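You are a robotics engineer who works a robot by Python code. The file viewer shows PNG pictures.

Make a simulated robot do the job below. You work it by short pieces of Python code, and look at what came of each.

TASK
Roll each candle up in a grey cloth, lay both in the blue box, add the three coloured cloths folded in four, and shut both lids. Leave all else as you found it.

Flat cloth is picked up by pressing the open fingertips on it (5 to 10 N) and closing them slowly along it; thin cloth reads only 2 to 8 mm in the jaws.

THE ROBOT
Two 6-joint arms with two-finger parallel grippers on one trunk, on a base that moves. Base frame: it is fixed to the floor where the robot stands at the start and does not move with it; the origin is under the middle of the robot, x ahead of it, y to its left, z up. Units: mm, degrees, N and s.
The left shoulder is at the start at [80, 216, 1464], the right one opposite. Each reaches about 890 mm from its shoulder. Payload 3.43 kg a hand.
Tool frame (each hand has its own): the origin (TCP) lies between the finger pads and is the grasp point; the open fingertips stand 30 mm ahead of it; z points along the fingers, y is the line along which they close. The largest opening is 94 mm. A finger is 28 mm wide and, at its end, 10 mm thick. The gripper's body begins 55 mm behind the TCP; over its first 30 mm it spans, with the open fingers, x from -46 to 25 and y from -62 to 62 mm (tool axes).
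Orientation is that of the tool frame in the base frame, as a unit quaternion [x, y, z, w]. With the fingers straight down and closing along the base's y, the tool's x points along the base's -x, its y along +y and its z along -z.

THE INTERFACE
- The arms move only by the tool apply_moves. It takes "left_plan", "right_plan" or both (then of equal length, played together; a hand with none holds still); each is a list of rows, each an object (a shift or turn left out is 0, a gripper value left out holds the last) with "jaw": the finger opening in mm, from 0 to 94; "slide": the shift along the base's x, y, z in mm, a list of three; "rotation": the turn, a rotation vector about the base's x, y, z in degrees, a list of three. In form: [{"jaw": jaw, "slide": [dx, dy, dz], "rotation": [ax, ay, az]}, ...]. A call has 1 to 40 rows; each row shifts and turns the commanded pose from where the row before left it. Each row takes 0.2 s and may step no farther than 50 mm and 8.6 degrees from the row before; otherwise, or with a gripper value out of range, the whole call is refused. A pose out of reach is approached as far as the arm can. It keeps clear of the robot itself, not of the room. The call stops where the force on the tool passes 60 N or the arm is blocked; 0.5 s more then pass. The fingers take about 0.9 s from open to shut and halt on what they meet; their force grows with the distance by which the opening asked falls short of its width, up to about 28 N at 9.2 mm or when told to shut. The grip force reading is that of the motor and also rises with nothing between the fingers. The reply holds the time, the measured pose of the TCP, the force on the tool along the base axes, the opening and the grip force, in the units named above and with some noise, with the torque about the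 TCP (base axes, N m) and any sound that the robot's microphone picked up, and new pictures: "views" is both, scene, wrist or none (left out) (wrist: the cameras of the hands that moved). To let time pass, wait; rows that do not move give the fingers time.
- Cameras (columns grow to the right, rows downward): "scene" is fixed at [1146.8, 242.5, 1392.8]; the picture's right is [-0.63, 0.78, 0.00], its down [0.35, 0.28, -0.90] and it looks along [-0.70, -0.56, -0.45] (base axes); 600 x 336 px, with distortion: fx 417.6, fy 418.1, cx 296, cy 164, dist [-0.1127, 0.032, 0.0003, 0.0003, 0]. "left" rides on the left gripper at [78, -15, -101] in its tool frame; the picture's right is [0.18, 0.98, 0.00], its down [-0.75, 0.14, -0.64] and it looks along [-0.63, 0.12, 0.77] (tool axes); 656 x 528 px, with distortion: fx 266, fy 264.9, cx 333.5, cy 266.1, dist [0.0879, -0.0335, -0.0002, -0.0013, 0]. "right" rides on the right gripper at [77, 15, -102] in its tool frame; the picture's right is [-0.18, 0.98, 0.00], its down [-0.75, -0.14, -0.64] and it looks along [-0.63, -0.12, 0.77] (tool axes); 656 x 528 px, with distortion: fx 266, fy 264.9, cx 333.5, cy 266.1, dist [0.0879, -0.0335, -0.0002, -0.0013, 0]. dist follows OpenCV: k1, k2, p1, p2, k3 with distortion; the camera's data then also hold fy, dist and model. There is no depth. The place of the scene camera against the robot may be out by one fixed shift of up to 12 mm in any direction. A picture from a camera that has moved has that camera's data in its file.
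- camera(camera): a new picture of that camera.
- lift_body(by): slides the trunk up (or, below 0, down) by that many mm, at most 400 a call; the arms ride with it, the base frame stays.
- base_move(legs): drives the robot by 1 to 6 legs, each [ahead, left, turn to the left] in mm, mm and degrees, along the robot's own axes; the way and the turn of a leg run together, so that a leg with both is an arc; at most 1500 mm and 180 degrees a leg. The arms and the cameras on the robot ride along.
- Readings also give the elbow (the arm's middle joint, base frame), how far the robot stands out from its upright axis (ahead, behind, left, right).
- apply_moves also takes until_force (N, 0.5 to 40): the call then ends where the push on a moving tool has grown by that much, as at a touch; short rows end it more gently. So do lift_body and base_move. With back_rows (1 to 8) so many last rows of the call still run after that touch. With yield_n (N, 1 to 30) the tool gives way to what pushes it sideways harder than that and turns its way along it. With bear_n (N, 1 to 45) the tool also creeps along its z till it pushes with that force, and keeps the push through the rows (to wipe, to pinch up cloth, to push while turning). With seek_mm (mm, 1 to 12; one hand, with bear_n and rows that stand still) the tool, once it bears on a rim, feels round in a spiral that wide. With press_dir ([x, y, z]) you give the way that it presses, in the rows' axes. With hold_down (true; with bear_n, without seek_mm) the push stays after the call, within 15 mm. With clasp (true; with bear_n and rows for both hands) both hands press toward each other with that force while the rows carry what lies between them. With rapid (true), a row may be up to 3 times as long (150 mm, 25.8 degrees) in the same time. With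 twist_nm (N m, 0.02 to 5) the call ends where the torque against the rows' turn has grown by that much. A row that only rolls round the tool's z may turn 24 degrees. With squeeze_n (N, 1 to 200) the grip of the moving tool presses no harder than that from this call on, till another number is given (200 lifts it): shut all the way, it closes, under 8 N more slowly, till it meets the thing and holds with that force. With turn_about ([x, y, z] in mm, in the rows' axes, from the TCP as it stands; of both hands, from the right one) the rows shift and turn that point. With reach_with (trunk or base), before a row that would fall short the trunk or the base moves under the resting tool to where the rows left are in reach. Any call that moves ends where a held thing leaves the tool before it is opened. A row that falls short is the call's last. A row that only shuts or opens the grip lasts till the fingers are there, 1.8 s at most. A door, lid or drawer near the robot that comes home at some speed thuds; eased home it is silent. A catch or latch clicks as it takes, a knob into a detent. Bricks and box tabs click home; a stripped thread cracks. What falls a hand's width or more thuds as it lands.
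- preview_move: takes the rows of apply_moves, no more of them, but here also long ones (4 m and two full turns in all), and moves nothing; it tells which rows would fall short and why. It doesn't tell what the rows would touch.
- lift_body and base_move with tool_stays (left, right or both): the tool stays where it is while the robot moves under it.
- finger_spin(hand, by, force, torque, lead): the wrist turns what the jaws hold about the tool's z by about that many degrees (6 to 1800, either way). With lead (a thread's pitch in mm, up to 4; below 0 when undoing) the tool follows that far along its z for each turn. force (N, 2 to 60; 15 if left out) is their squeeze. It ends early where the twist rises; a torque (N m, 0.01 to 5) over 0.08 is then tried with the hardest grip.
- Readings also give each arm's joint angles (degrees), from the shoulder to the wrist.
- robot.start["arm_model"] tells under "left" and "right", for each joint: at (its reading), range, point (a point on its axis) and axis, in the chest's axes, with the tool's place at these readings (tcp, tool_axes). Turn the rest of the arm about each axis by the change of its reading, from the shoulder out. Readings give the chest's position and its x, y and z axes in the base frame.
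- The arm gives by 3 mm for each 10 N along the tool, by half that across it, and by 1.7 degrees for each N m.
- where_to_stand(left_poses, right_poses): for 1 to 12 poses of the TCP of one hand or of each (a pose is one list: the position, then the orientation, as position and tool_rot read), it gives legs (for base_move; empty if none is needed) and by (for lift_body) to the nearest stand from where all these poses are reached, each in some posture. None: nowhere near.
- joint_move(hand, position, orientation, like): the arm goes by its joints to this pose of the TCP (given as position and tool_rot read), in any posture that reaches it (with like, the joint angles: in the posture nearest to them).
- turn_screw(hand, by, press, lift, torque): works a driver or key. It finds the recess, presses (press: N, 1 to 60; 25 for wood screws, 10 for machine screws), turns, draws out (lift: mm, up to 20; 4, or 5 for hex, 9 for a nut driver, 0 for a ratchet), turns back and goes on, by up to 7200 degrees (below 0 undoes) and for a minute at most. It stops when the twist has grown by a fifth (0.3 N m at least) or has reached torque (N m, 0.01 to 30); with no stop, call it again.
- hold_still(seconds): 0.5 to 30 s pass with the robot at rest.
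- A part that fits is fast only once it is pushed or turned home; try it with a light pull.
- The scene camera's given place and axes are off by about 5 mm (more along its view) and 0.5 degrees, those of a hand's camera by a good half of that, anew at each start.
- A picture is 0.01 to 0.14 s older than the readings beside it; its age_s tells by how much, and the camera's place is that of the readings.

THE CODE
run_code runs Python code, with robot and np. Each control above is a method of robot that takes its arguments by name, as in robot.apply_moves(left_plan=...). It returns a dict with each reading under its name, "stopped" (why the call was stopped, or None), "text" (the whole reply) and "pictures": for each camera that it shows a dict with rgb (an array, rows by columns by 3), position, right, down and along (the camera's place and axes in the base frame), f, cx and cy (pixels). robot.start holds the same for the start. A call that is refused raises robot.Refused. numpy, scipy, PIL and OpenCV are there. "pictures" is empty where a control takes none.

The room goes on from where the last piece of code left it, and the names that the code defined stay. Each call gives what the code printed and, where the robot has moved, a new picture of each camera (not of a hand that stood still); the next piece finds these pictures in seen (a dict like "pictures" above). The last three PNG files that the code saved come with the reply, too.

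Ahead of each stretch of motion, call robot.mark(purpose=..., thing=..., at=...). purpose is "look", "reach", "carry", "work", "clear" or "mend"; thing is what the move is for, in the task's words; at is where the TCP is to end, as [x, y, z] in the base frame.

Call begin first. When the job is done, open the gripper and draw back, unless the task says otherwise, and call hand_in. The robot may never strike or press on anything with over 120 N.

Request:
begin()

```text
The code runs in /workdir/runs/start0.
time: 0.0
left_position: [600.6, 31.6, 1086.5]
left_tool_rot: [0.001, 1.0, 0.0, 0.0]
left_force: [0.0, 0.0, 0.0]
left_ft_torque: [0.0, 0.0, 0.0]
left_width: 94.0
left_grip_force: 0.1
left_joint angles: [-19.5, 36.8, 0.0, 77.3, -0.1, -114.0, 19.4]
left_elbow: [313.0, 133.0, 1196.0]
right_position: [397.9, -327.6, 998.8]
right_tool_rot: [0.0, 1.0, -0.001, 0.002]
right_force: [0.0, 0.0, 0.0]
right_ft_torque: [0.0, 0.0, 0.0]
right_width: 94.0
right_grip_force: 0.1
right_joint angles: [19.4, -0.6, 0.0, 116.0, 0.0, -115.2, -19.4]
right_elbow: [111.0, -227.0, 1102.0]
trunk travel left (down, up): [-796.0, 44.0]
robot x, y, heading: [-1.4, 0.8, 0.0]
stands out: [650.0, 330.0, 300.0, 390.0]
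chest position: [0.3, -0.1, 1464.2]
chest axes: [[1.0, 0.0, -0.0002], [0.0, 1.0, 0.0001], [0.0002, -0.0001, 1.0]]
at 0 s; pictures: scene, right, left
```

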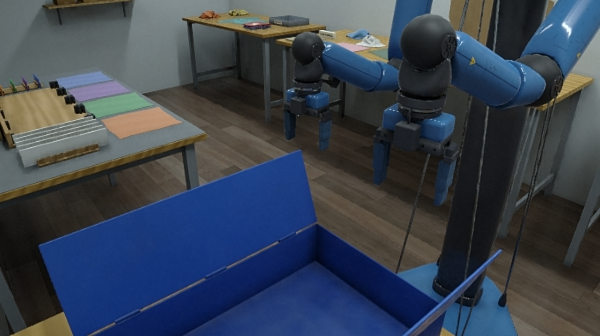

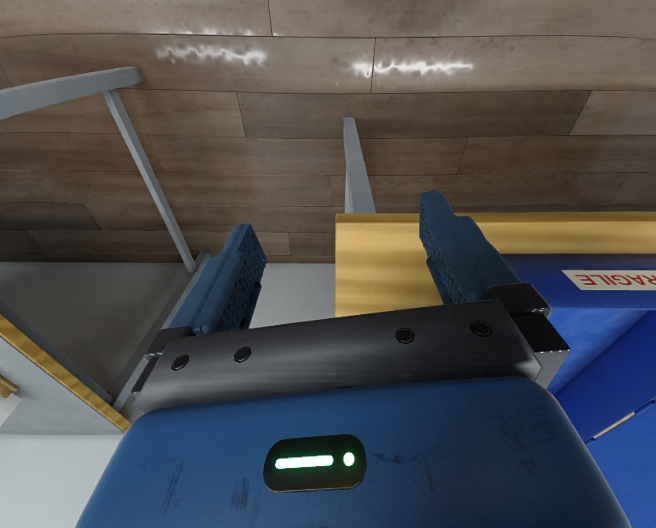

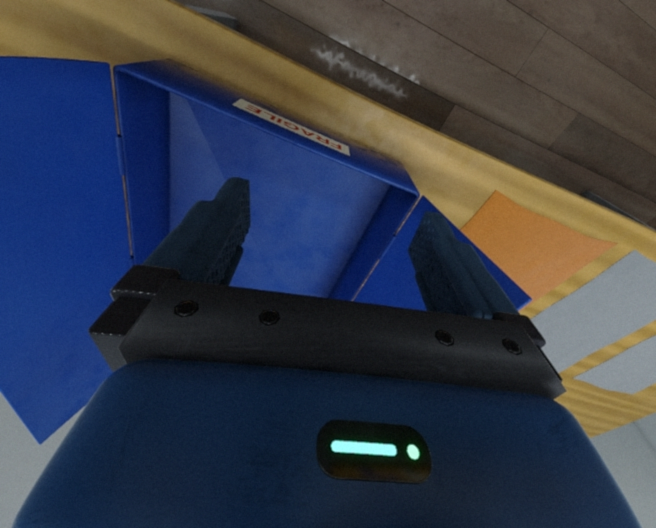

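```python
import cv2, json
from PIL import Image
s=robot.start
print({k:v for k,v in s.items() if k not in('pictures','text')})
for k,p in s['pictures'].items():
    print(k,{a:b for a,b in p.items() if a!='rgb'})
    im=Image.fromarray(p['rgb']); im.resize((im.width*2,im.height*2),Image.LANCZOS).save(f'{k}0.png')
print([m for m in dir(robot) if not m.startswith('_')])
```

```text
{'stopped': None, 'time': 0.0, 'left_position': [600.6, 31.6, 1086.5], 'left_tool_rot': [0.001, 1.0, 0.0, 0.0], 'left_force': [0.0, 0.0, 0.0], 'left_ft_torque': [0.0, 0.0, 0.0], 'left_width': 94.0, 'left_grip_force': 0.1, 'left_joint angles': [-19.5, 36.8, 0.0, 77.3, -0.1, -114.0, 19.4], 'left_elbow': [313.0, 133.0, 1196.0], 'right_position': [397.9, -327.6, 998.8], 'right_tool_rot': [0.0, 1.0, -0.001, 0.002], 'right_force': [0.0, 0.0, 0.0], 'right_ft_torque': [0.0, 0.0, 0.0], 'right_width': 94.0, 'right_grip_force': 0.1, 'right_joint angles': [19.4, -0.6, 0.0, 116.0, 0.0, -115.2, -19.4], 'right_elbow': [111.0, -227.0, 1102.0], 'trunk travel left (down, up)': [-796.0, 44.0], 'robot x, y, heading': [-1.4, 0.8, 0.0], 'stands out': [650.0, 330.0, 300.0, 390.0], 'chest position': [0.3, -0.1, 1464.2], 'chest axes': [[1.0, 0.0, -0.0002], [0.0, 1.0, 0.0001], [0.0002, -0.0001, 1.0]], 'arm_model': {'left': {'at': [-19.49, 36.79, 0.0, 77.26, -0.05, -114.02, 19.35], 'range': [[-107.0, 107.0], [-66.0, 124.0], [0.0, 0.0], [2.0, 147.0], [-164.0, 164.0], [-115.0, 115.0], [-172.0, 172.0]], 'point': [[79.6, 215.7, 102.1], [79.7, 215.7, 0.2], [141.1, 194.0, -86.8], [312.3, 133.4, -267.8], [414.0, 97.4, -260.2], [599.9, 31.6, -172.1], [599.9, 31.7, -242.1]], 'axis': [[-0.0002, 0.0001, 1.0], [-0.3336, -0.9427, 0.0], [0.0, 0.0, 0.0], [-0.3336, -0.9427, 0.0], [-0.8608, 0.3046, -0.4077], [-0.3332, -0.9428, -0.0008],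 [-0.0009, -0.0006, 1.0]], 'slides': [False, False, False, False, False, False, False], 'tcp': [600.0, 31.8, -377.1], 'tool_axes': [[-1.0, 0.002, -0.0009], [0.002, 1.0, 0.0006], [0.0009, 0.0006, -1.0]]}, 'right': {'at': [19.4, -0.59, 0.0, 115.95, -0.01, -115.16, -19.37], 'range': [[-107.0, 107.0], [-66.0, 124.0], [0.0, 0.0], [2.0, 147.0], [-164.0, 164.0], [-115.0, 115.0], [-172.0, 172.0]], 'point': [[79.6, -215.5, 102.1], [79.7, -215.5, 0.2], [78.6, -215.2, -108.5], [111.1, -226.6, -362.6], [212.7, -262.4, -352.4], [396.7, -327.2, -259.9], [396.9, -327.3, -329.9]], 'axis': [[0.0002, -0.0001, -1.0], [-0.3322, -0.9432, 0.0], [0.0, 0.0, 0.0], [-0.3322, -0.9432, 0.0], [0.8522, -0.3002, 0.4285], [-0.3323, -0.9432, 0.0001], [0.0034, -0.0014, -1.0]], 'slides': [False, False, False, False, False, False, False], 'tcp': [397.4, -327.5, -464.9], 'tool_axes': [[-1.0, 0.0008, -0.0034], [0.0008, 1.0, -0.0014], [0.0034, -0.0014, -1.0]]}}}
scene {'position': array([1146.8,  242.5, 1392.8]), 'right': array([-0.6255,  0.7803,  0.    ]), 'down': array([ 0.3479,  0.2789, -0.8951]), 'along': array([-0.6984, -0.5599, -0.4458]), 'f': 417.6, 'cx': 296.0, 'cy': 164.0, 'fy': 418.1, 'dist': array([-0.1127,  0.032 ,  0.0003,  0.0003,  0.    ]), 'model': 'radial', 'age_s': 0.1}
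right {'position': array([ 319.9, -313.3, 1100.1]), 'right': array([1.850e-01, 9.828e-01, 5.000e-04]), 'down': array([ 0.7518, -0.1419,  0.6439]), 'along': array([ 0.6328, -0.1188, -0.7651]), 'f': 266.0, 'cx': 333.5, 'cy': 266.1, 'fy': 264.9, 'dist': array([ 0.0879, -0.0335, -0.0002, -0.0013,  0.    ]), 'model': 'radial', 'age_s': 0.126}
left {'position': array([ 524.3,   16.4, 1188.8]), 'right': array([-0.1818,  0.9834,  0.0018]), 'down': array([0.7539, 0.1382, 0.6423]), 'along': array([ 0.6314,  0.1182, -0.7664]), 'f': 266.0, 'cx': 333.5, 'cy': 266.1, 'fy': 264.9, 'dist': array([ 0.0879, -0.0335, -0.0002, -0.0013,  0.    ]), 'model': 'radial', 'age_s': 0.104}
['Refused', 'start']
at 0 s; pictures: scene0.png, right0.png, left0.png
```

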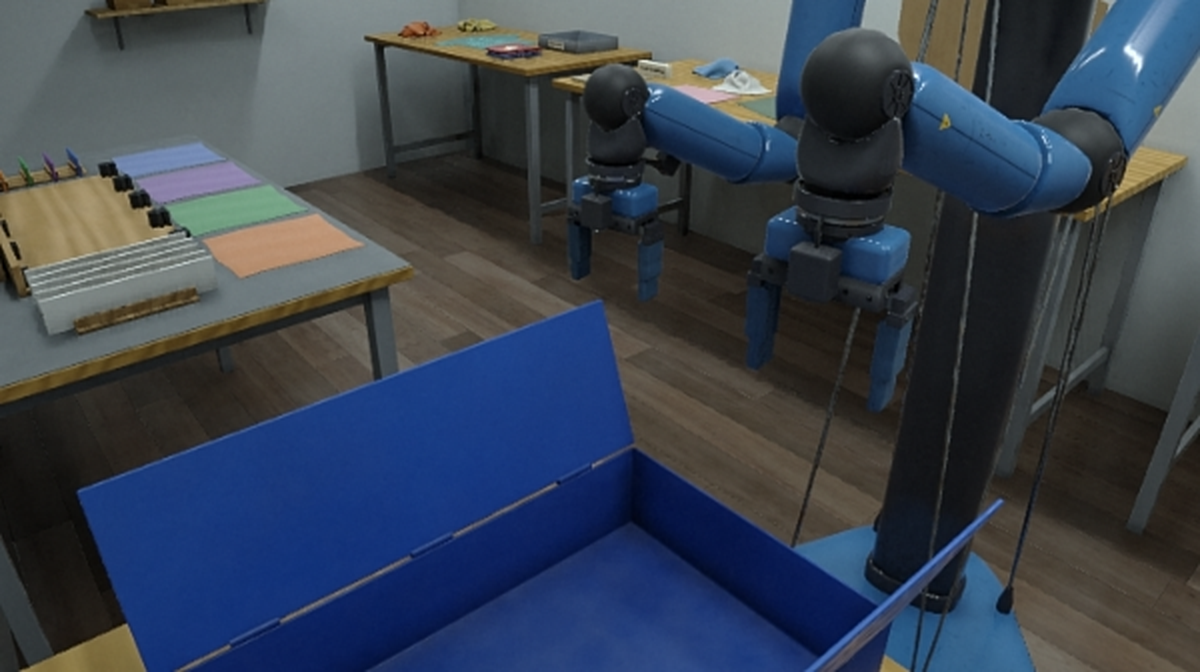

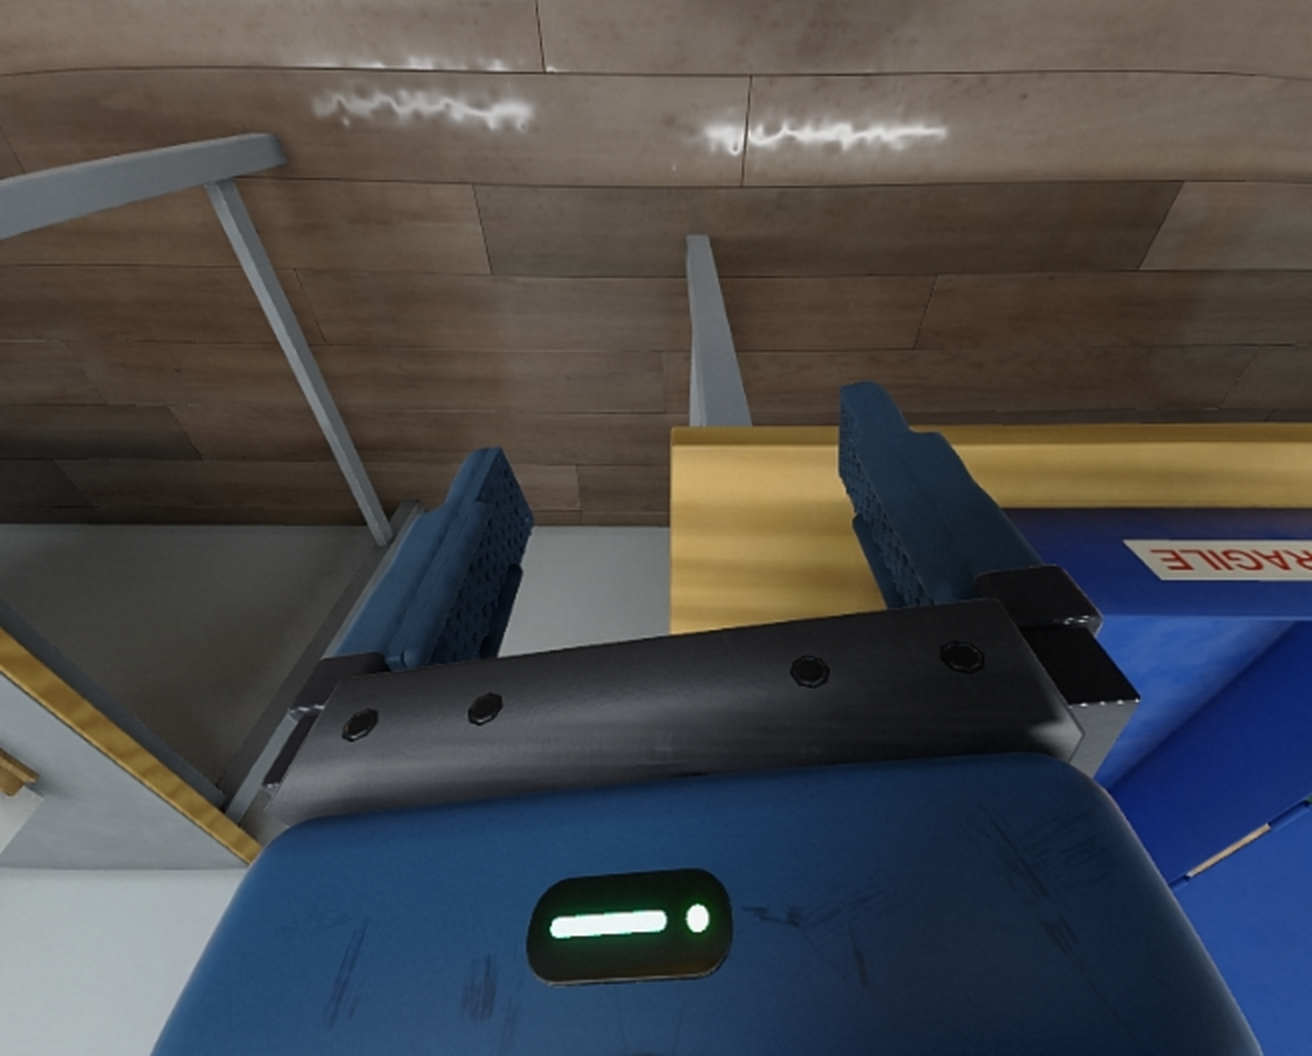

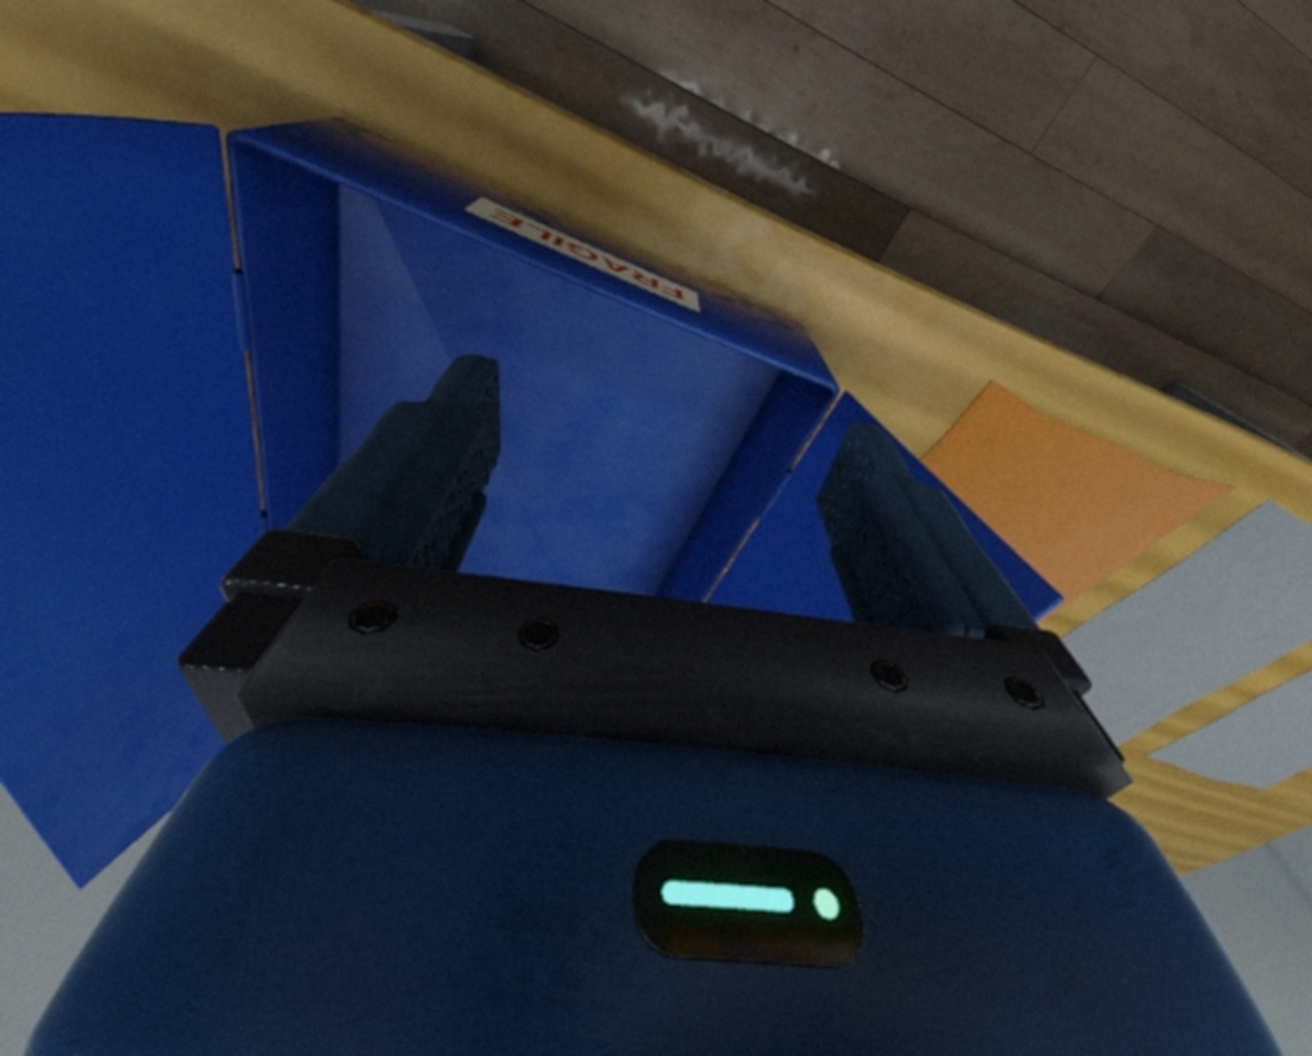

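```python
from scipy.spatial.transform import Rotation as Rot
def K(p): return np.array([[p['f'],0,p['cx']],[0,p.get('fy',p['f']),p['cy']],[0,0,1.]])
def RM(p): return np.array([p['right'],p['down'],p['along']],float)
def ray(p,u,v):
    x=cv2.undistortPointsIter(np.array([[[u,v]]],float),K(p),np.array(p['dist'],float),None,None,(3,100,1e-9))[0,0]
    d=RM(p).T@np.array([x[0],x[1],1]); return np.array(p['position'],float),d/np.linalg.norm(d)
def onz(p,u,v,z):
    o,d=ray(p,u,v); return o+d*(z-o[2])/d[2]
def tri(*obs):
    A=np.zeros((3,3));b=np.zeros(3);rs=[]
    for p,u,v in obs:
        o,d=ray(p,u,v);M=np.eye(3)-np.outer(d,d);A+=M;b+=M@o;rs.append((o,M))
    x=np.linalg.solve(A,b); return x.round(1),[round(float(np.linalg.norm(M@(x-o))),1) for o,M in rs]
def proj(p,X):
    X=np.atleast_2d(np.array(X,float)); c=(X-p['position'])@RM(p).T
    z=np.maximum(c[:,2],1e-3);x=c[:,0]/z;y=c[:,1]/z;r2=x*x+y*y;k1,k2,p1,p2,k3=p['dist']
    f=1+k1*r2+k2*r2*r2+k3*r2**3
    xd=x*f+2*p1*x*y+p2*(r2+2*x*x); yd=y*f+p1*(r2+2*y*y)+2*p2*x*y
    uv=np.stack([xd*p['f']+p['cx'],yd*p.get('fy',p['f'])+p['cy']],1)
    uv[(c[:,2]<1)|(r2>3.3)]=-1000
    return uv
def ortho(p,z,xr,yr,sc=1.0,name=None,grid=50):
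    xs=np.arange(xr[1],xr[0],-1/sc); ys=np.arange(yr[1],yr[0],-1/sc)
    X,Y=np.meshgrid(xs,ys,indexing='ij')
    uv=proj(p,np.stack([X.ravel(),Y.ravel(),np.full(X.size,z)],1)).astype(np.float32)
    im=cv2.remap(p['rgb'],uv[:,0].reshape(X.shape),uv[:,1].reshape(X.shape),cv2.INTER_CUBIC)
    if grid:
        ov=im.copy()
        for x in range(int(np.ceil(xr[0]/grid))*grid,int(xr[1]),grid):
            r=int(round((xr[1]-x)*sc)); cv2.line(ov,(0,r),(im.shape[1],r),(255,255,255),1)
        for y in range(int(np.ceil(yr[0]/grid))*grid,int(yr[1]),grid):
            c=int(round((yr[1]-y)*sc)); cv2.line(ov,(c,0),(c,im.shape[0]),(255,255,255),1)
        im=cv2.addWeighted(ov,0.22,im,0.78,0)
        st=grid if grid*sc>=45 else grid*2
        for x in range(int(np.ceil(xr[0]/st))*st,int(xr[1]),st):
            cv2.putText(im,str(x),(2,int((xr[1]-x)*sc)-2),0,0.4,(255,255,0),1)
        for y in range(int(np.ceil(yr[0]/st))*st,int(yr[1]),st):
            cv2.putText(im,str(y),(int((yr[1]-y)*sc)+2,12),0,0.4,(255,255,0),1)
    if name: Image.fromarray(im).save(name)
    return im
def big(p,name,box=None,s=2,gam=1.0):
    a=p['rgb']
    if gam!=1: a=(255*(a/255.)**gam).astype(np.uint8)
    im=Image.fromarray(a)
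    if box: im=im.crop(box)
    im.resize((int(im.width*s),int(im.height*s)),Image.BICUBIC).save(name)
P0=s['pictures'];S,L,R=P0['scene'],P0['left'],P0['right']
print('rim near right',tri((S,317,224.5),(L,115.5,66)))
print('floor near right',tri((S,315.5,261),(L,170,91)))
print('left lid near tip',tri((S,500.5,250.5),(L,531,299)))
print('right lid far tip',tri((S,40,246),(L,40,444)))
print('label',tri((L,233,104),(R,562,270.5)),tri((L,241,99),(R,562,270.5)),tri((L,233,104),(R,580,289)))
```

```text
rim near right (array([ 578.4, -156. ,  909.8]), [3.4, 3.4])
floor near right (array([ 602. , -144.3,  841.3]), [0.7, 0.7])
left lid near tip (array([ 642.7,  185.2, 1051.1]), [0.4, 0.4])
right lid far tip (array([1025. , -299.4, 1051. ]), [1.6, 1.6])
label (array([597.2, -78.3, 842.1]), [4.0, 4.0]) (array([595.7, -73.6, 838.3]), [0.9, 0.9]) (array([595.5, -73.8, 870.5]), [1.4, 1.4])
at 0 s; pictures: none, as the robot has not moved
```

```python
for z in (800,815,830):
    print(z,'table edge L',onz(L,250,33,z).round(),onz(L,440,130,z).round(),onz(L,640,232,z).round(),'R',onz(R,336,222,z).round(),onz(R,640,221,z).round())
    print('  box base', onz(L,168,59,z).round(), onz(L,402,162,z).round(), onz(R,520,254,z).round())
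ortho(L,820,(350,1400),(-450,1200),0.8,'o1.png')
big(L,'b.png',(430,150,656,450),4,0.8)
```

```text
800 table edge L [540. -70. 800.] [590. 171. 800.] [681. 560. 800.] R [ 495. -343.  800.] [567.  25. 800.]
  box base [ 580. -160.  800.] [637. 137. 800.] [ 594. -103.  800.]
815 table edge L [540. -67. 815.] [588. 165. 815.] [675. 539. 815.] R [ 487. -341.  815.] [554.   8. 815.]
  box base [ 578. -153.  815.] [633. 132. 815.] [ 581. -114.  815.]
830 table edge L [539. -64. 830.] [585. 159. 830.] [669. 518. 830.] R [ 478. -340.  830.] [542.  -9. 830.]
  box base [ 576. -146.  830.] [628. 128. 830.] [ 567. -124.  830.]
at 0 s; pictures: o1.png, b.png
```

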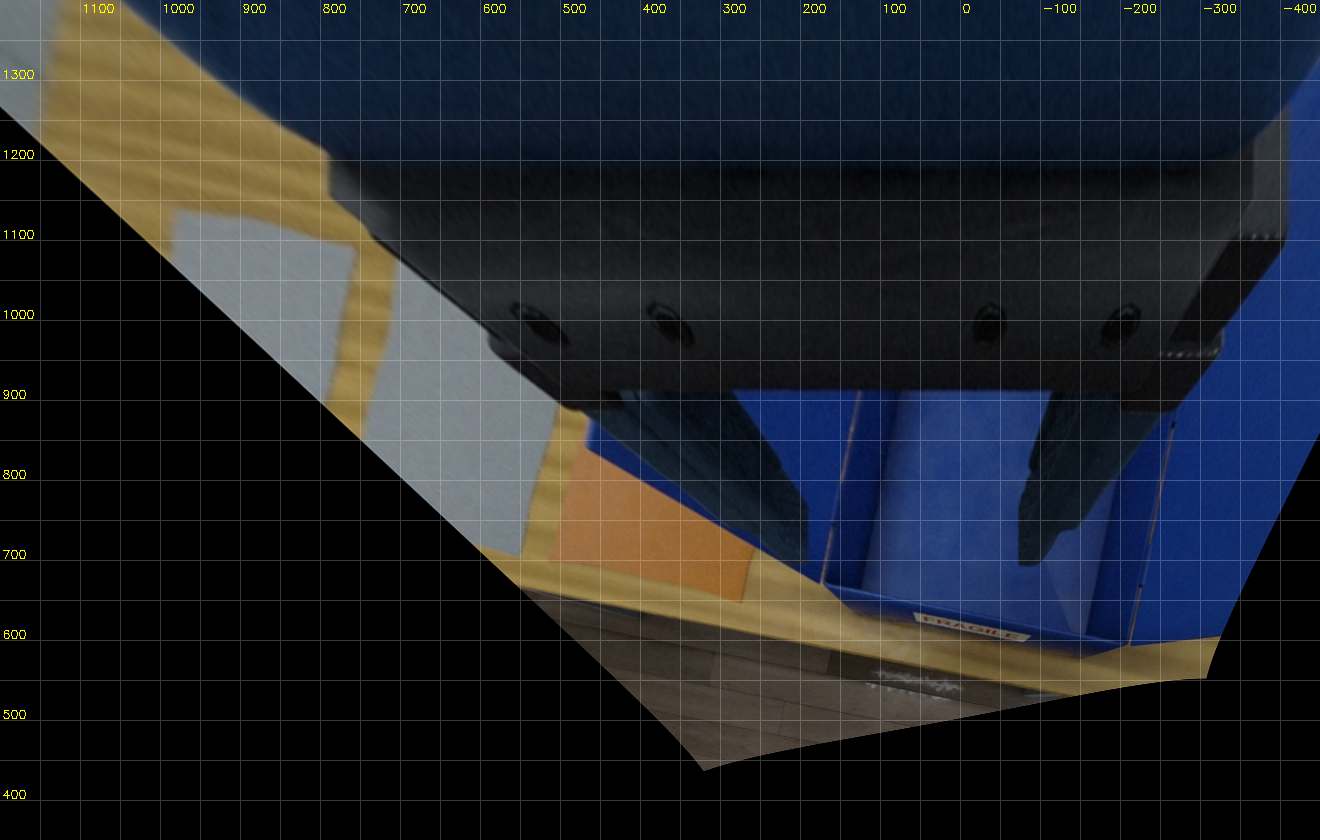

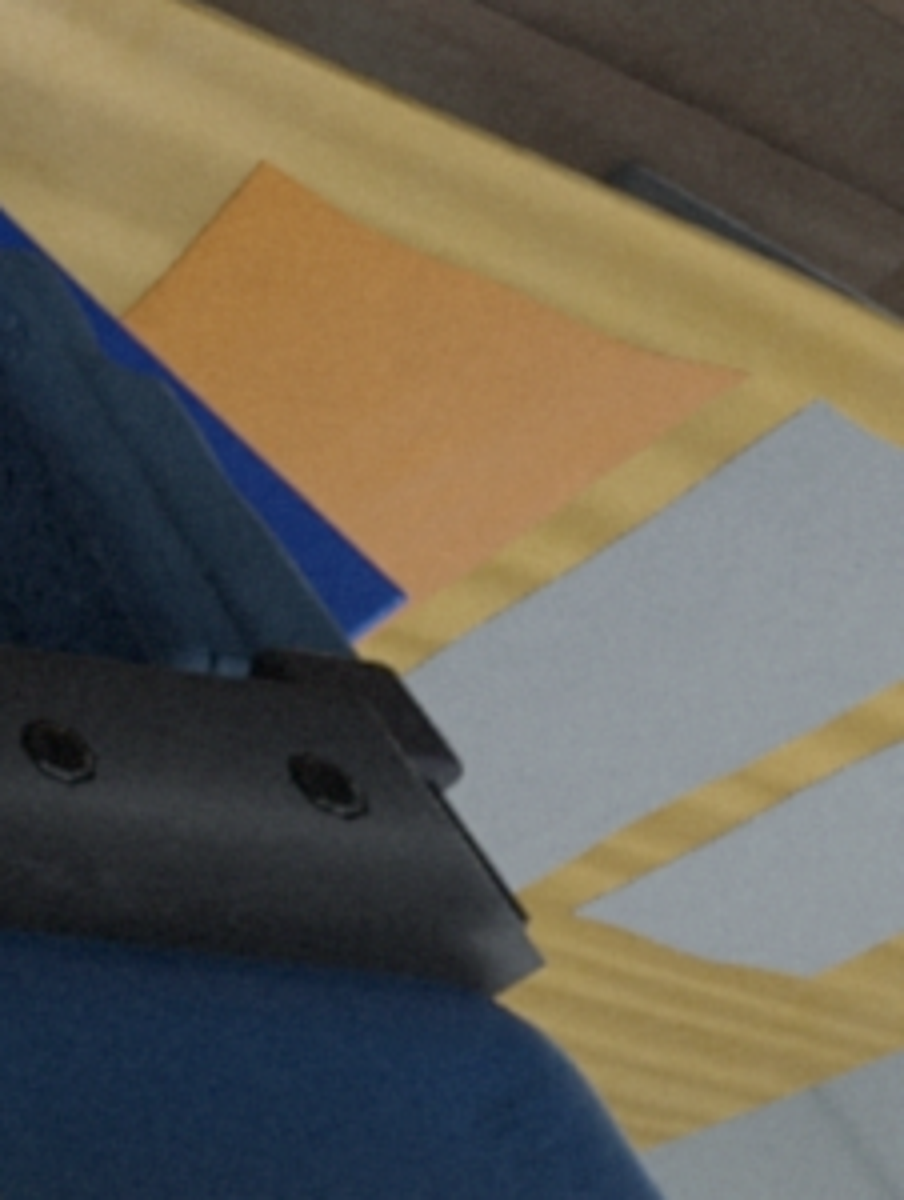

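```python
for n,(u,v) in dict(leg1=(568,264),leg2=(502,236),leg3=(268,121),wall=(580,204),wall2=(598,207),legb=(546,195),baseL=(520,336),baseB=(470,270),baseR=(398,274)).items():
    print(n,onz(S,u,v,0).round())
print('R leg',onz(R,349,118,0).round(),'L legs',onz(L,236,20,0).round(),onz(L,585,194,0).round())
ortho(S,0,(-1500,1200),(-2000,1500),0.3,'o1.png',grid=250)
am=s['arm_model']['left']; 
for a,b in zip(am['point'],am['axis']): print(a,b)
```

```text
leg1 [-1011.   337.     0.]
leg2 [-1052.   -20.     0.]
leg3 [-1580. -2283.     0.]
wall [-1741.   311.     0.]
wall2 [-1775.   416.    -0.]
legb [-1725.   101.     0.]
baseL [-360.  243.    0.]
baseB [-650.  -73.    0.]
baseR [-400. -352.    0.]
R leg [ 549. -298.    0.] L legs [ 551. -291.    0.] [ 871. 1254.    0.]
[79.6, 215.7, 102.1] [-0.0002, 0.0001, 1.0]
[79.7, 215.7, 0.2] [-0.3336, -0.9427, 0.0]
[141.1, 194.0, -86.8] [0.0, 0.0, 0.0]
[312.3, 133.4, -267.8] [-0.3336, -0.9427, 0.0]
[414.0, 97.4, -260.2] [-0.8608, 0.3046, -0.4077]
[599.9, 31.6, -172.1] [-0.3332, -0.9428, -0.0008]
[599.9, 31.7, -242.1] [-0.0009, -0.0006, 1.0]
at 0 s; pictures: o1.png
```

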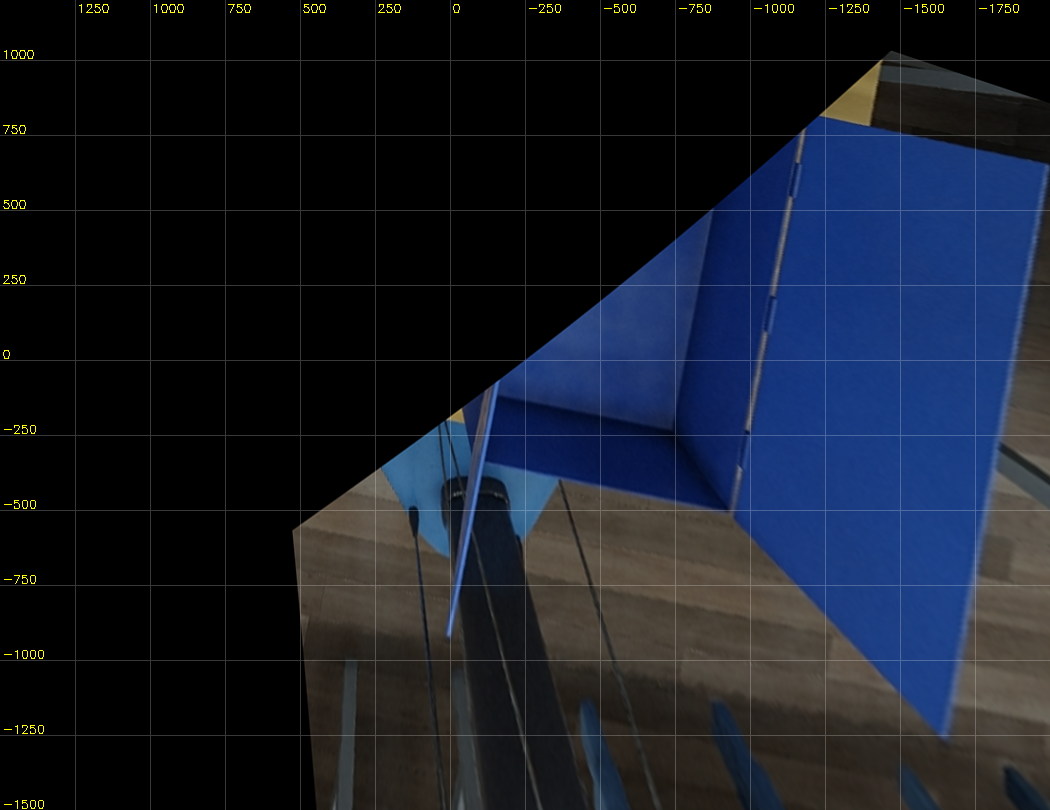

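```python
from scipy.spatial.transform import Slerp
TH=-11.7
RT=Rot.from_euler('z',TH,degrees=True)   # table frame -> base frame
def B(x): return RT.apply(np.array(x,float))
def T(x): return RT.inv().apply(np.array(x,float))
DOWN=Rot.from_quat([0,1,0,0])
def ori(yaw=0,pitch=0,roll=0):
    # in table frame; pitch>0: fingertips point ahead; roll>0: fingertips point left; yaw first about own axis
    return RT*Rot.from_euler('x',roll,degrees=True)*Rot.from_euler('y',-pitch,degrees=True)*Rot.from_euler('z',yaw,degrees=True)*DOWN
st=dict(s)
def upd(r):
    global st
    st.update({k:v for k,v in r.items() if k not in('pictures',)}); return r
def pose(h): return np.array(st[h+'_position'],float),Rot.from_quat(st[h+'_tool_rot'])
def show(r=None):
    r=r or st
    print('t',r.get('time'),'stopped',r.get('stopped'))
    for h in('left','right'):
        if h+'_position' in r:
            q=RT.inv()*Rot.from_quat(r[h+'_tool_rot']); m=q.as_matrix()
            print(' ',h,'T',T(r[h+'_position']).round(1),'z',m[:,2].round(2),'y',m[:,1].round(2),'F',T(r[h+'_force']).round(1),'w',r[h+'_width'],'g',r[h+'_grip_force'],'q',r[h+'_joint angles'])
    b=r.get('robot x, y, heading')
    if b: print('  base T',T([b[0],b[1],0]).round(1)[:2],round(b[2]-TH,1),'chest z',r['chest position'][2])
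    for k in r:
        if 'sound' in k or 'heard' in k: print('  ',k,r[k])
print(Rot.from_matrix(ori(0,20).as_matrix()).as_matrix().round(2))
show()
p,q=pose('left')
for tz,pit in((1200,15),(1180,10),(1230,25)):
    tq=Rot.from_euler('y',-pit,degrees=True)*DOWN
    r=robot.preview_move(left_plan=[dict(slide=(np.array([560,120,tz])-p).tolist(),rotation=(tq*q.inv()).as_rotvec(degrees=True).tolist())])
    print(r['text'])
```

```text
[[-0.92  0.2   0.33]
 [ 0.19  0.98 -0.07]
 [-0.34 -0.   -0.94]]
t 0.0 stopped None
  left T [ 581.7  152.7 1086.5] z [ 0.  0. -1.] y [-0.2   0.98  0.  ] F [0. 0. 0.] w 94.0 g 0.1 q [-19.5, 36.8, 0.0, 77.3, -0.1, -114.0, 19.4]
  right T [ 456.1 -240.1  998.8] z [ 0. -0. -1.] y [-0.2   0.98 -0.  ] F [0. 0. 0.] w 94.0 g 0.1 q [19.4, -0.6, 0.0, 116.0, 0.0, -115.2, -19.4]
  base T [-1.5  0.5] 11.7 chest z 1464.2
left hand would fall short: row 1 (row 1: joint 5 at its end (1 is at the shoulder); short by 138.0 mm and 14.0 degrees; no clear posture reaches the last pose from here; it does with the base -141.0 mm ahead and 141.0 to the left; it does with the tool turned by [0.0, -15.0, 0.0] degrees about the base axes; with reach_with the robot looks for a place from which the rows are in reach)
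left hand would fall short: row 1 (row 1: joint 5 at its end (1 is at the shoulder); short by 125.0 mm and 9.0 degrees; no clear posture reaches the last pose from here; it does with the base -141.0 mm ahead and -141.0 to the left; it does with the tool turned by [21.0, -21.0, 4.0] degrees about the base axes; with reach_with the robot looks for a place from which the rows are in reach)
left hand would fall short: row 1 (row 1: joint 5 at its end (1 is at the shoulder); short by 159.0 mm and 23.0 degrees; no clear posture reaches the last pose from here; it does with the base -71.0 mm ahead and 71.0 to the left; it does with the tool turned by [10.0, -11.0, 4.0] degrees about the base axes; with reach_with the robot looks for a place from which the rows are in reach)
at 0 s; pictures: scene
```

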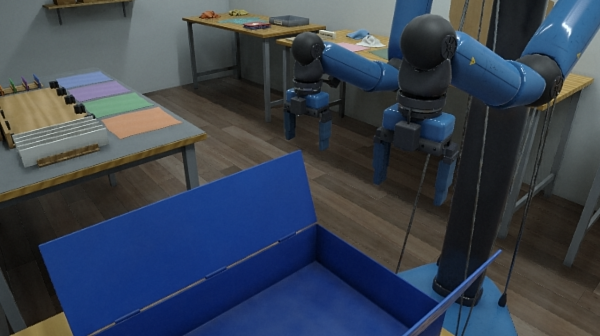

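```python
from scipy.optimize import least_squares
AM=s['arm_model']
def rodr(a,t):
    Kx=np.array([[0,-a[2],a[1]],[a[2],0,-a[0]],[-a[1],a[0],0]]);return np.eye(3)+np.sin(t)*Kx+(1-np.cos(t))*Kx@Kx
def fk(h,q,full=False):
    m=AM[h];Rm=np.eye(3);t=np.zeros(3);pts=[]
    for i in range(7):
        a=np.array(m['axis'][i]);p=np.array(m['point'][i]);pts.append(Rm@p+t)
        if not a.any(): continue
        Ri=rodr(a/np.linalg.norm(a),np.radians(q[i]-m['at'][i]))
        t=t+Rm@(p-Ri@p);Rm=Rm@Ri
    P=Rm@np.array(m['tcp'])+t;Q=Rm@np.array(m['tool_axes']).T
    return (P,Q,pts) if full else (P,Q)
IDX=[0,1,3,4,5,6]
def ik(h,P,Q,q0=None):
    # P,Q in chest frame
    m=AM[h];rg=np.array(m['range'])[IDX]
    q0=np.array(q0 if q0 is not None else st[h+'_joint angles'],float)
    def f(x):
        q=np.zeros(7);q[IDX]=x;p,Rm=fk(h,q)
        return np.r_[p-P,300*Rot.from_matrix(Rm@Q.T).as_rotvec()]
    r=least_squares(f,np.clip(q0[IDX],rg[:,0]+.01,rg[:,1]-.01),bounds=(rg[:,0],rg[:,1]),max_nfev=60)
    q=np.zeros(7);q[IDX]=r.x
    return q.round(1),round(float(np.linalg.norm(r.fun)),1)
def ikT(h,pT,o,base,cz,q0=None):
    # base=(u,v,heading rel. table)
    Rb=RT*Rot.from_euler('z',base[2] if len(base)>2 else 0,degrees=True)
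    c=B([base[0],base[1],cz])
    return ik(h,Rb.inv().apply(B(pT)-c),(Rb.inv()*o).as_matrix(),q0)
for u,z,pit in((560,1130,0),(620,1130,0),(560,1150,15),(600,1200,20),(620,1250,35),(500,1200,35),(660,1200,15),(560,1200,30)):
    print(u,z,pit,ikT('left',[u,200,z],ori(0,pit),(0,0),1500))
print()
for cz in(1200,1300,1400,1464):
    print(cz,[(u,ikT('left',[u,150,850],ori(0,0),(0,0),cz)[1]) for u in(250,300,350,400,500,600,650,700,750)])
```

```text
560 1130 0 (array([  -1.9,   24.7,    0. ,   94.5,   -0. , -115. ,    1.9]), 36.6)
620 1130 0 (array([  -1.7,   35.4,    0. ,   80.2,   -0. , -115. ,    1.7]), 7.0)
560 1150 15 (array([  -2.1,   20.2,    0. ,  109.6,   -0.6, -114.8,    1.8]), 0.0)
600 1200 20 (array([  -2. ,   27.3,    0. ,  107.5,   -0.8, -114.8,    1.6]), 0.0)
620 1250 35 (array([  -2.1,   26.7,    0. ,  114.7,   -1.3, -106.4,    1.4]), 0.0)
500 1200 35 (array([  -3. ,    6.1,    0. ,  135.1,   -1.8, -106.2,    1.9]), 0.0)
660 1200 15 (array([  -1.7,   37.8,    0. ,   89.1,   -0.5, -112. ,    1.5]), 0.0)
560 1200 30 (array([  -2.4,   16.8,    0. ,  121.7,   -1.3, -108.6,    1.7]), 0.0)

1200 [(250, 71.2), (300, 73.6), (350, 80.3), (400, 82.0), (500, 68.7), (600, 29.3), (650, 0.0), (700, 0.0), (750, 4.2)]
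1300 [(250, 0.0), (300, 7.3), (350, 12.1), (400, 12.5), (500, 0.0), (600, 0.0), (650, 0.0), (700, 0.0), (750, 27.7)]
1400 [(250, 0.0), (300, 0.0), (350, 0.0), (400, 0.0), (500, 0.0), (600, 0.0), (650, 0.0), (700, 25.0), (750, 62.8)]
1464 [(250, 0.0), (300, 0.0), (350, 0.0), (400, 0.0), (500, 0.0), (600, 0.0), (650, 18.4), (700, 54.4), (750, 91.2)]
at 0 s; pictures: none, as the robot has not moved
```

```python
def plan(h,wps,step=40,astep=7.5,start=None):
    """wps: list of (posT, Rot or None, jaw or None[, step]); linear pieces"""
    p,q=start or pose(h); rows=[]; j=None
    for w in wps:
        P=B(w[0]); Q=w[1] if w[1] is not None else q; sp=w[3] if len(w)>3 else step
        rv=(Q*q.inv()).as_rotvec(degrees=True)
        n=max(1,int(np.ceil(max(np.linalg.norm(P-p)/sp,np.linalg.norm(rv)/astep)-1e-6)))
        for i in range(n):
            r=dict(slide=((P-p)/n).tolist(),rotation=(rv/n).tolist())
            if w[2] is not None: r['jaw']=float(w[2])
            rows.append(r)
        p,q=P,Q
    return rows
def go(h,wps,step=40,astep=7.5,views='wrist',**kw):
    rows=plan(h,wps,step,astep)
    r=upd(robot.apply_moves(**{h+'_plan':rows},views=views,**kw)); show(r); return r
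def mark(pu,th,at): robot.mark(purpose=pu,thing=th,at=[float(x) for x in B(at).round()])
print(ikT('left',[600,200,1160],ori(0,20),(0,0),1464))
mark('look','cloths and candles',[600,200,1160])
r=go('left',[([600,200,1160],ori(0,20),None)],step=25,astep=5)
print(r['text'])
V1=r['pictures']['left']
```

```text
(array([  -2. ,   26.9,    0. ,  107.3,   -0.8, -114.2,    1.6]), 0.0)
t 1.5 stopped None
  left T [ 599.4  200.6 1160.6] z [ 0.35  0.   -0.94] y [-0.  1.  0.] F [-0.9  0.  -0.2] w 94.0 g 0.1 q [-14.9, 32.5, 0.0, 97.2, -1.3, -109.4, 2.6]
  right T [ 456.1 -240.   998.6] z [ 0. -0. -1.] y [-0.2   0.98 -0.  ] F [ 0.5 -0.8  0.1] w 94.0 g 0.0 q [19.4, -0.6, 0.0, 115.9, 0.0, -115.1, -19.4]
  base T [-1.5  0.5] 11.7 chest z 1464.2
time: 1.5
left_position: [627.6, 74.9, 1160.6]
left_tool_rot: [0.1, 0.979, -0.017, 0.176]
left_force: [-0.9, 0.2, -0.2]
left_ft_torque: [-0.05, -0.31, -0.17]
left_width: 94.0
left_grip_force: 0.1
left_joint angles: [-14.9, 32.5, 0.0, 97.2, -1.3, -109.4, 2.6]
left_elbow: [299.0, 158.0, 1179.0]
right_position: [398.0, -327.5, 998.6]
right_tool_rot: [0.0, 1.0, -0.001, 0.002]
right_force: [0.3, -0.9, 0.1]
right_ft_torque: [0.14, 0.01, 0.08]
right_width: 94.0
right_grip_force: 0.0
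right_joint angles: [19.4, -0.6, 0.0, 115.9, 0.0, -115.1, -19.4]
right_elbow: [112.0, -227.0, 1102.0]
left joints allow a turn about the tool's z of: [170.0, -170.0]
trunk travel left (down, up): [-796.0, 44.0]
robot x, y, heading: [-1.4, 0.8, 0.0]
stands out: [660.0, 330.0, 300.0, 390.0]
chest position: [0.2, 0.2, 1464.2]
chest axes: [[1.0, 0.0, -0.0001], [0.0, 1.0, -0.0002], [0.0001, 0.0002, 1.0]]
at 2 s; pictures: scene, left
```

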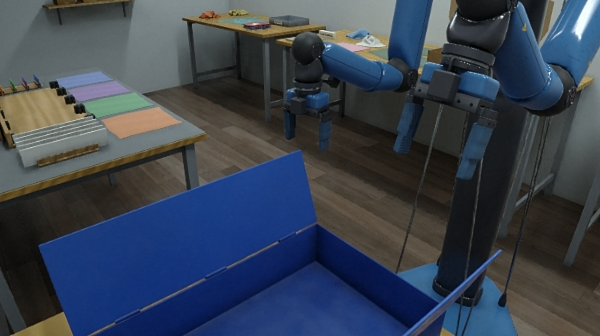

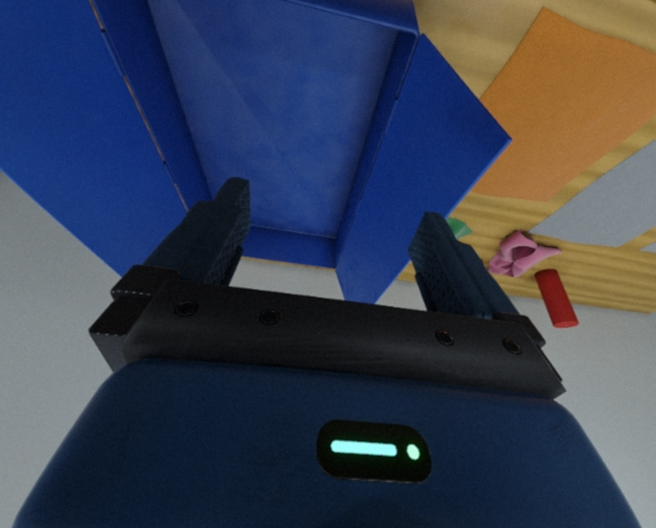

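```python
def drive(u,v,hd=0,**kw):
    b=st['robot x, y, heading']; d=B([u,v,0])-np.array([b[0],b[1],0]); turn=TH+hd-b[2]
    loc=Rot.from_euler('z',-(b[2]+turn/2),degrees=True).apply(d)
    if abs(turn)>1e-3: loc=loc*(np.radians(turn)/2)/np.sin(np.radians(turn)/2)
    r=upd(robot.base_move(legs=[[float(loc[0]),float(loc[1]),float(turn)]],**kw)); show(r); return r
mark('look','cloths and candles',[600,780,1160])
r=drive(0,560)
V2=robot.camera(camera='left')['pictures']['left']
V2r=robot.camera(camera='right')['pictures']['right']
def TP(p):
    q=dict(p)
    for k in('position','right','down','along'): q[k]=T(p[k])
    return q
V0,V1,V2,V2r=TP(L),TP(V1),TP(V2),TP(V2r)
big(V2,'b.png',None,2,0.8)
ortho(V2,820,(500,1400),(100,1600),0.9,'o1.png')
```

```text
t 5.0 stopped None
  left T [ 626.2  644.  1160.5] z [ 0.34 -0.07 -0.94] y [0.2  0.98 0.  ] F [-1.7 -0.2  0.5] w 94.0 g 0.1 q [-14.9, 32.5, 0.0, 97.1, -1.3, -109.4, 2.6]
  right T [398.1 241.2 998.6] z [ 0.  0. -1.] y [-0.  1.  0.] F [0.9 0.2 2.5] w 94.0 g 0.2 q [19.4, -0.6, 0.0, 116.0, 0.0, -115.2, -19.4]
  base T [  3.  569.2] 0.3 chest z 1464.2
at 5 s; pictures: scene, right, left, b.png, o1.png
```

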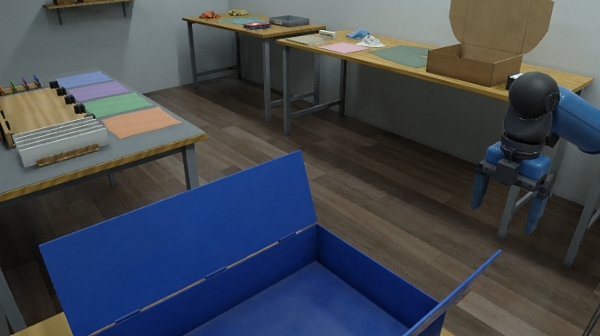

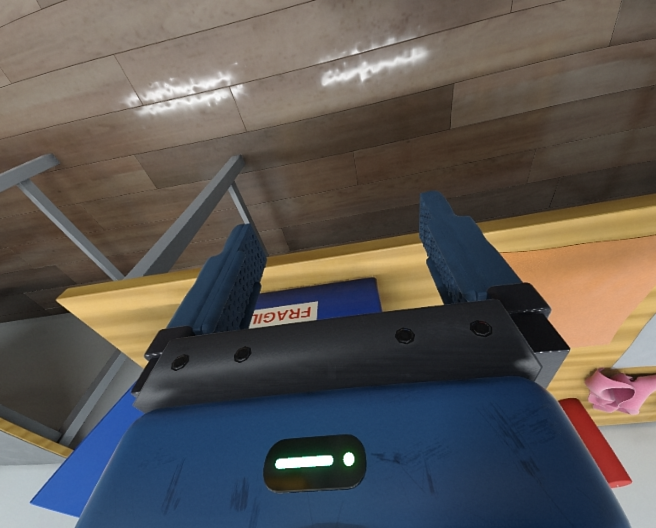

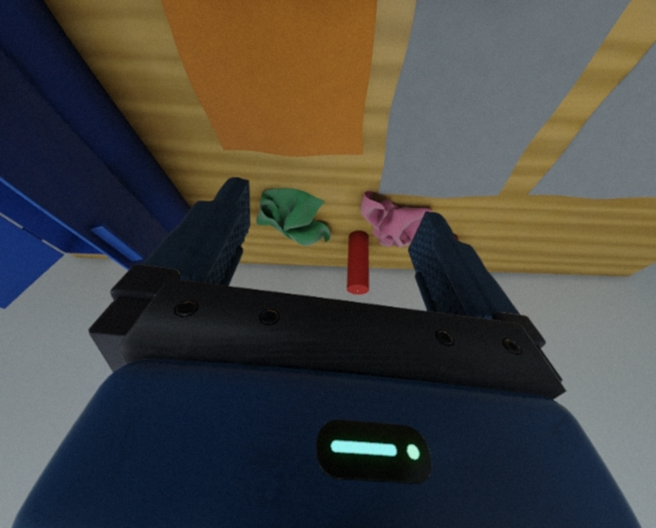

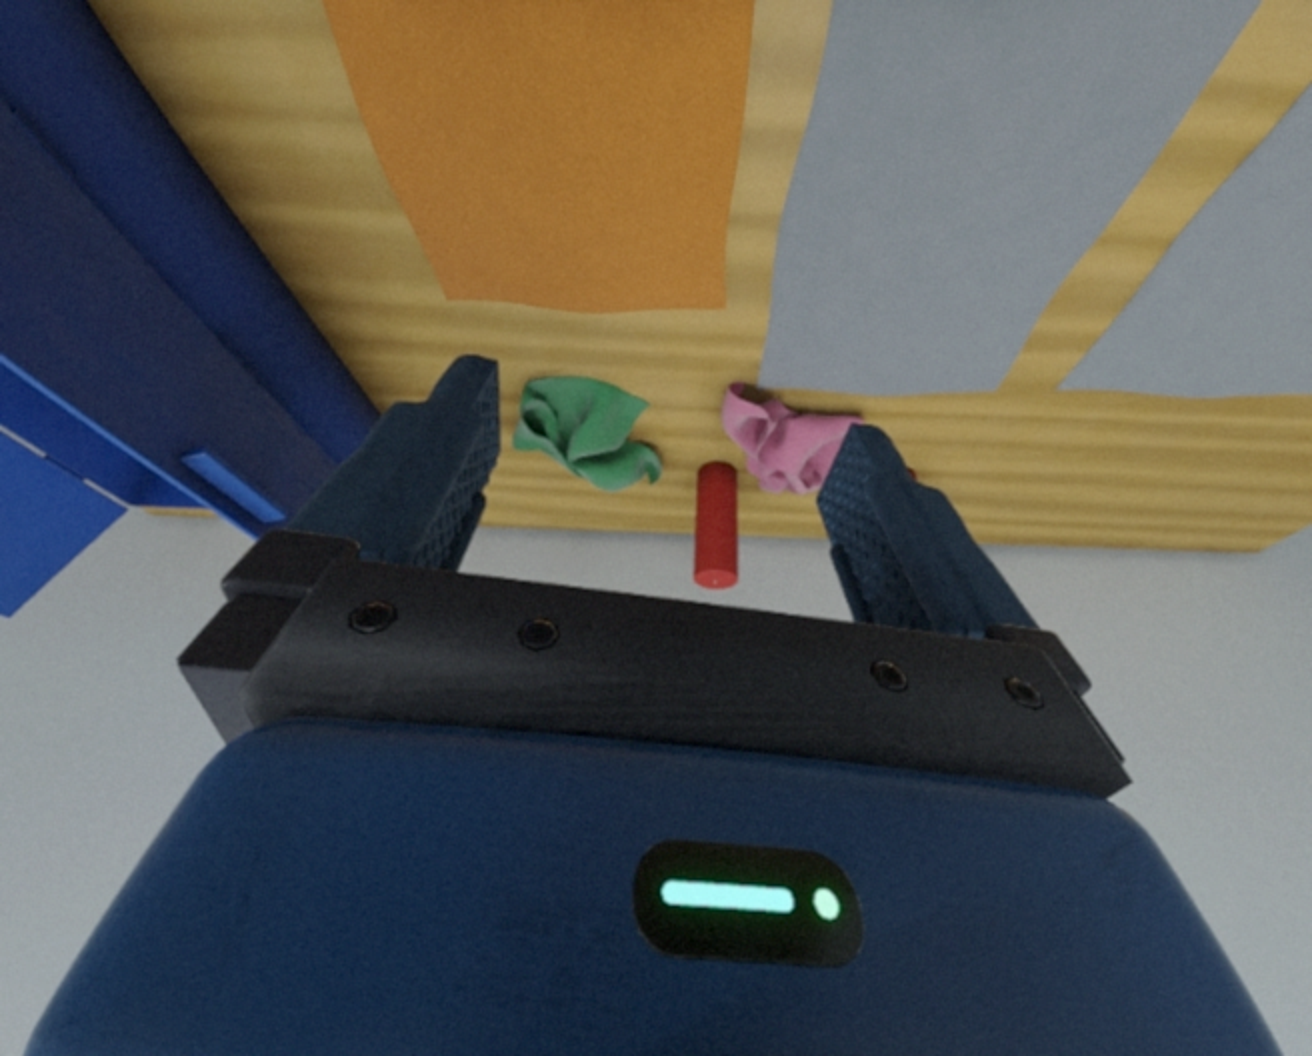

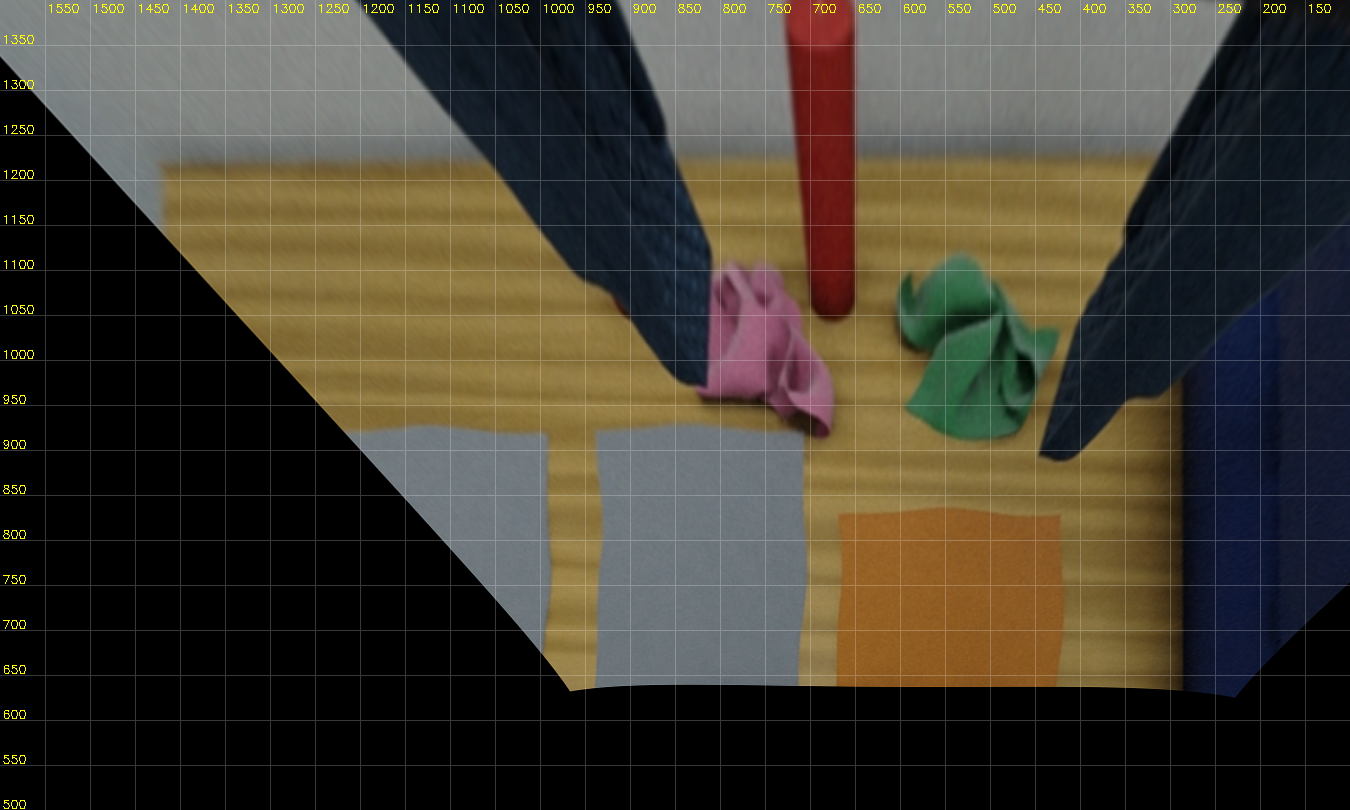

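```python
print('orange far left',tri((V1,548,200),(V2,362.5,153.5)))
print('orange near right',tri((V1,544,7),(V0,496,190)))
print('grey1 far right',tri((V1,530,232),(V2,380,193)))
print('grey1 far left',tri((V1,617,247),(V2,500,194)))
print('grey2 far right',tri((V1,640,250),(V2,530,193.5),(V0,574,378)))
print('candle top',tri((V1,566,324.5),(V2,358,290)),tri((V2,358,290),(V2r,622,483)))
print('candle base',tri((V1,546,273),(V2,358.5,235)))
print('lid tip near',tri((V0,531,299),(V1,511,139.5)))
print('lid tip far',tri((TP(S),40,246),(V2,5,307)))
big(V1,'b.png',(420,180,656,350),5,0.8)
big(V2,'c.png',(240,170,480,310),5,0.8)
```

```text
orange far left (array([841.7, 670.1, 799.6]), [1.6, 1.6])
orange near right (array([583.2, 422.4, 791.8]), [0.7, 0.7])
grey1 far right (array([936.2, 713.9, 802.3]), [0.4, 0.4])
grey1 far left (array([947.8, 962.5, 792.5]), [1.6, 1.6])
grey2 far right (array([ 937.7, 1012.8,  799.7]), [1.8, 0.7, 1.1])
candle top (array([ 899.1,  668.8, 1048.5]), [2.3, 2.3]) (array([1077.9,  679.2,  962.9]), [4.1, 4.1])
candle base (array([898. , 668.2, 942.7]), [1.4, 1.4])
lid tip near (array([ 597. ,  322.2, 1043.2]), [0.4, 0.4])
lid tip far (array([1066.5,  -81.9, 1049. ]), [5.5, 5.5])
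at 5 s; pictures: b.png, c.png
```

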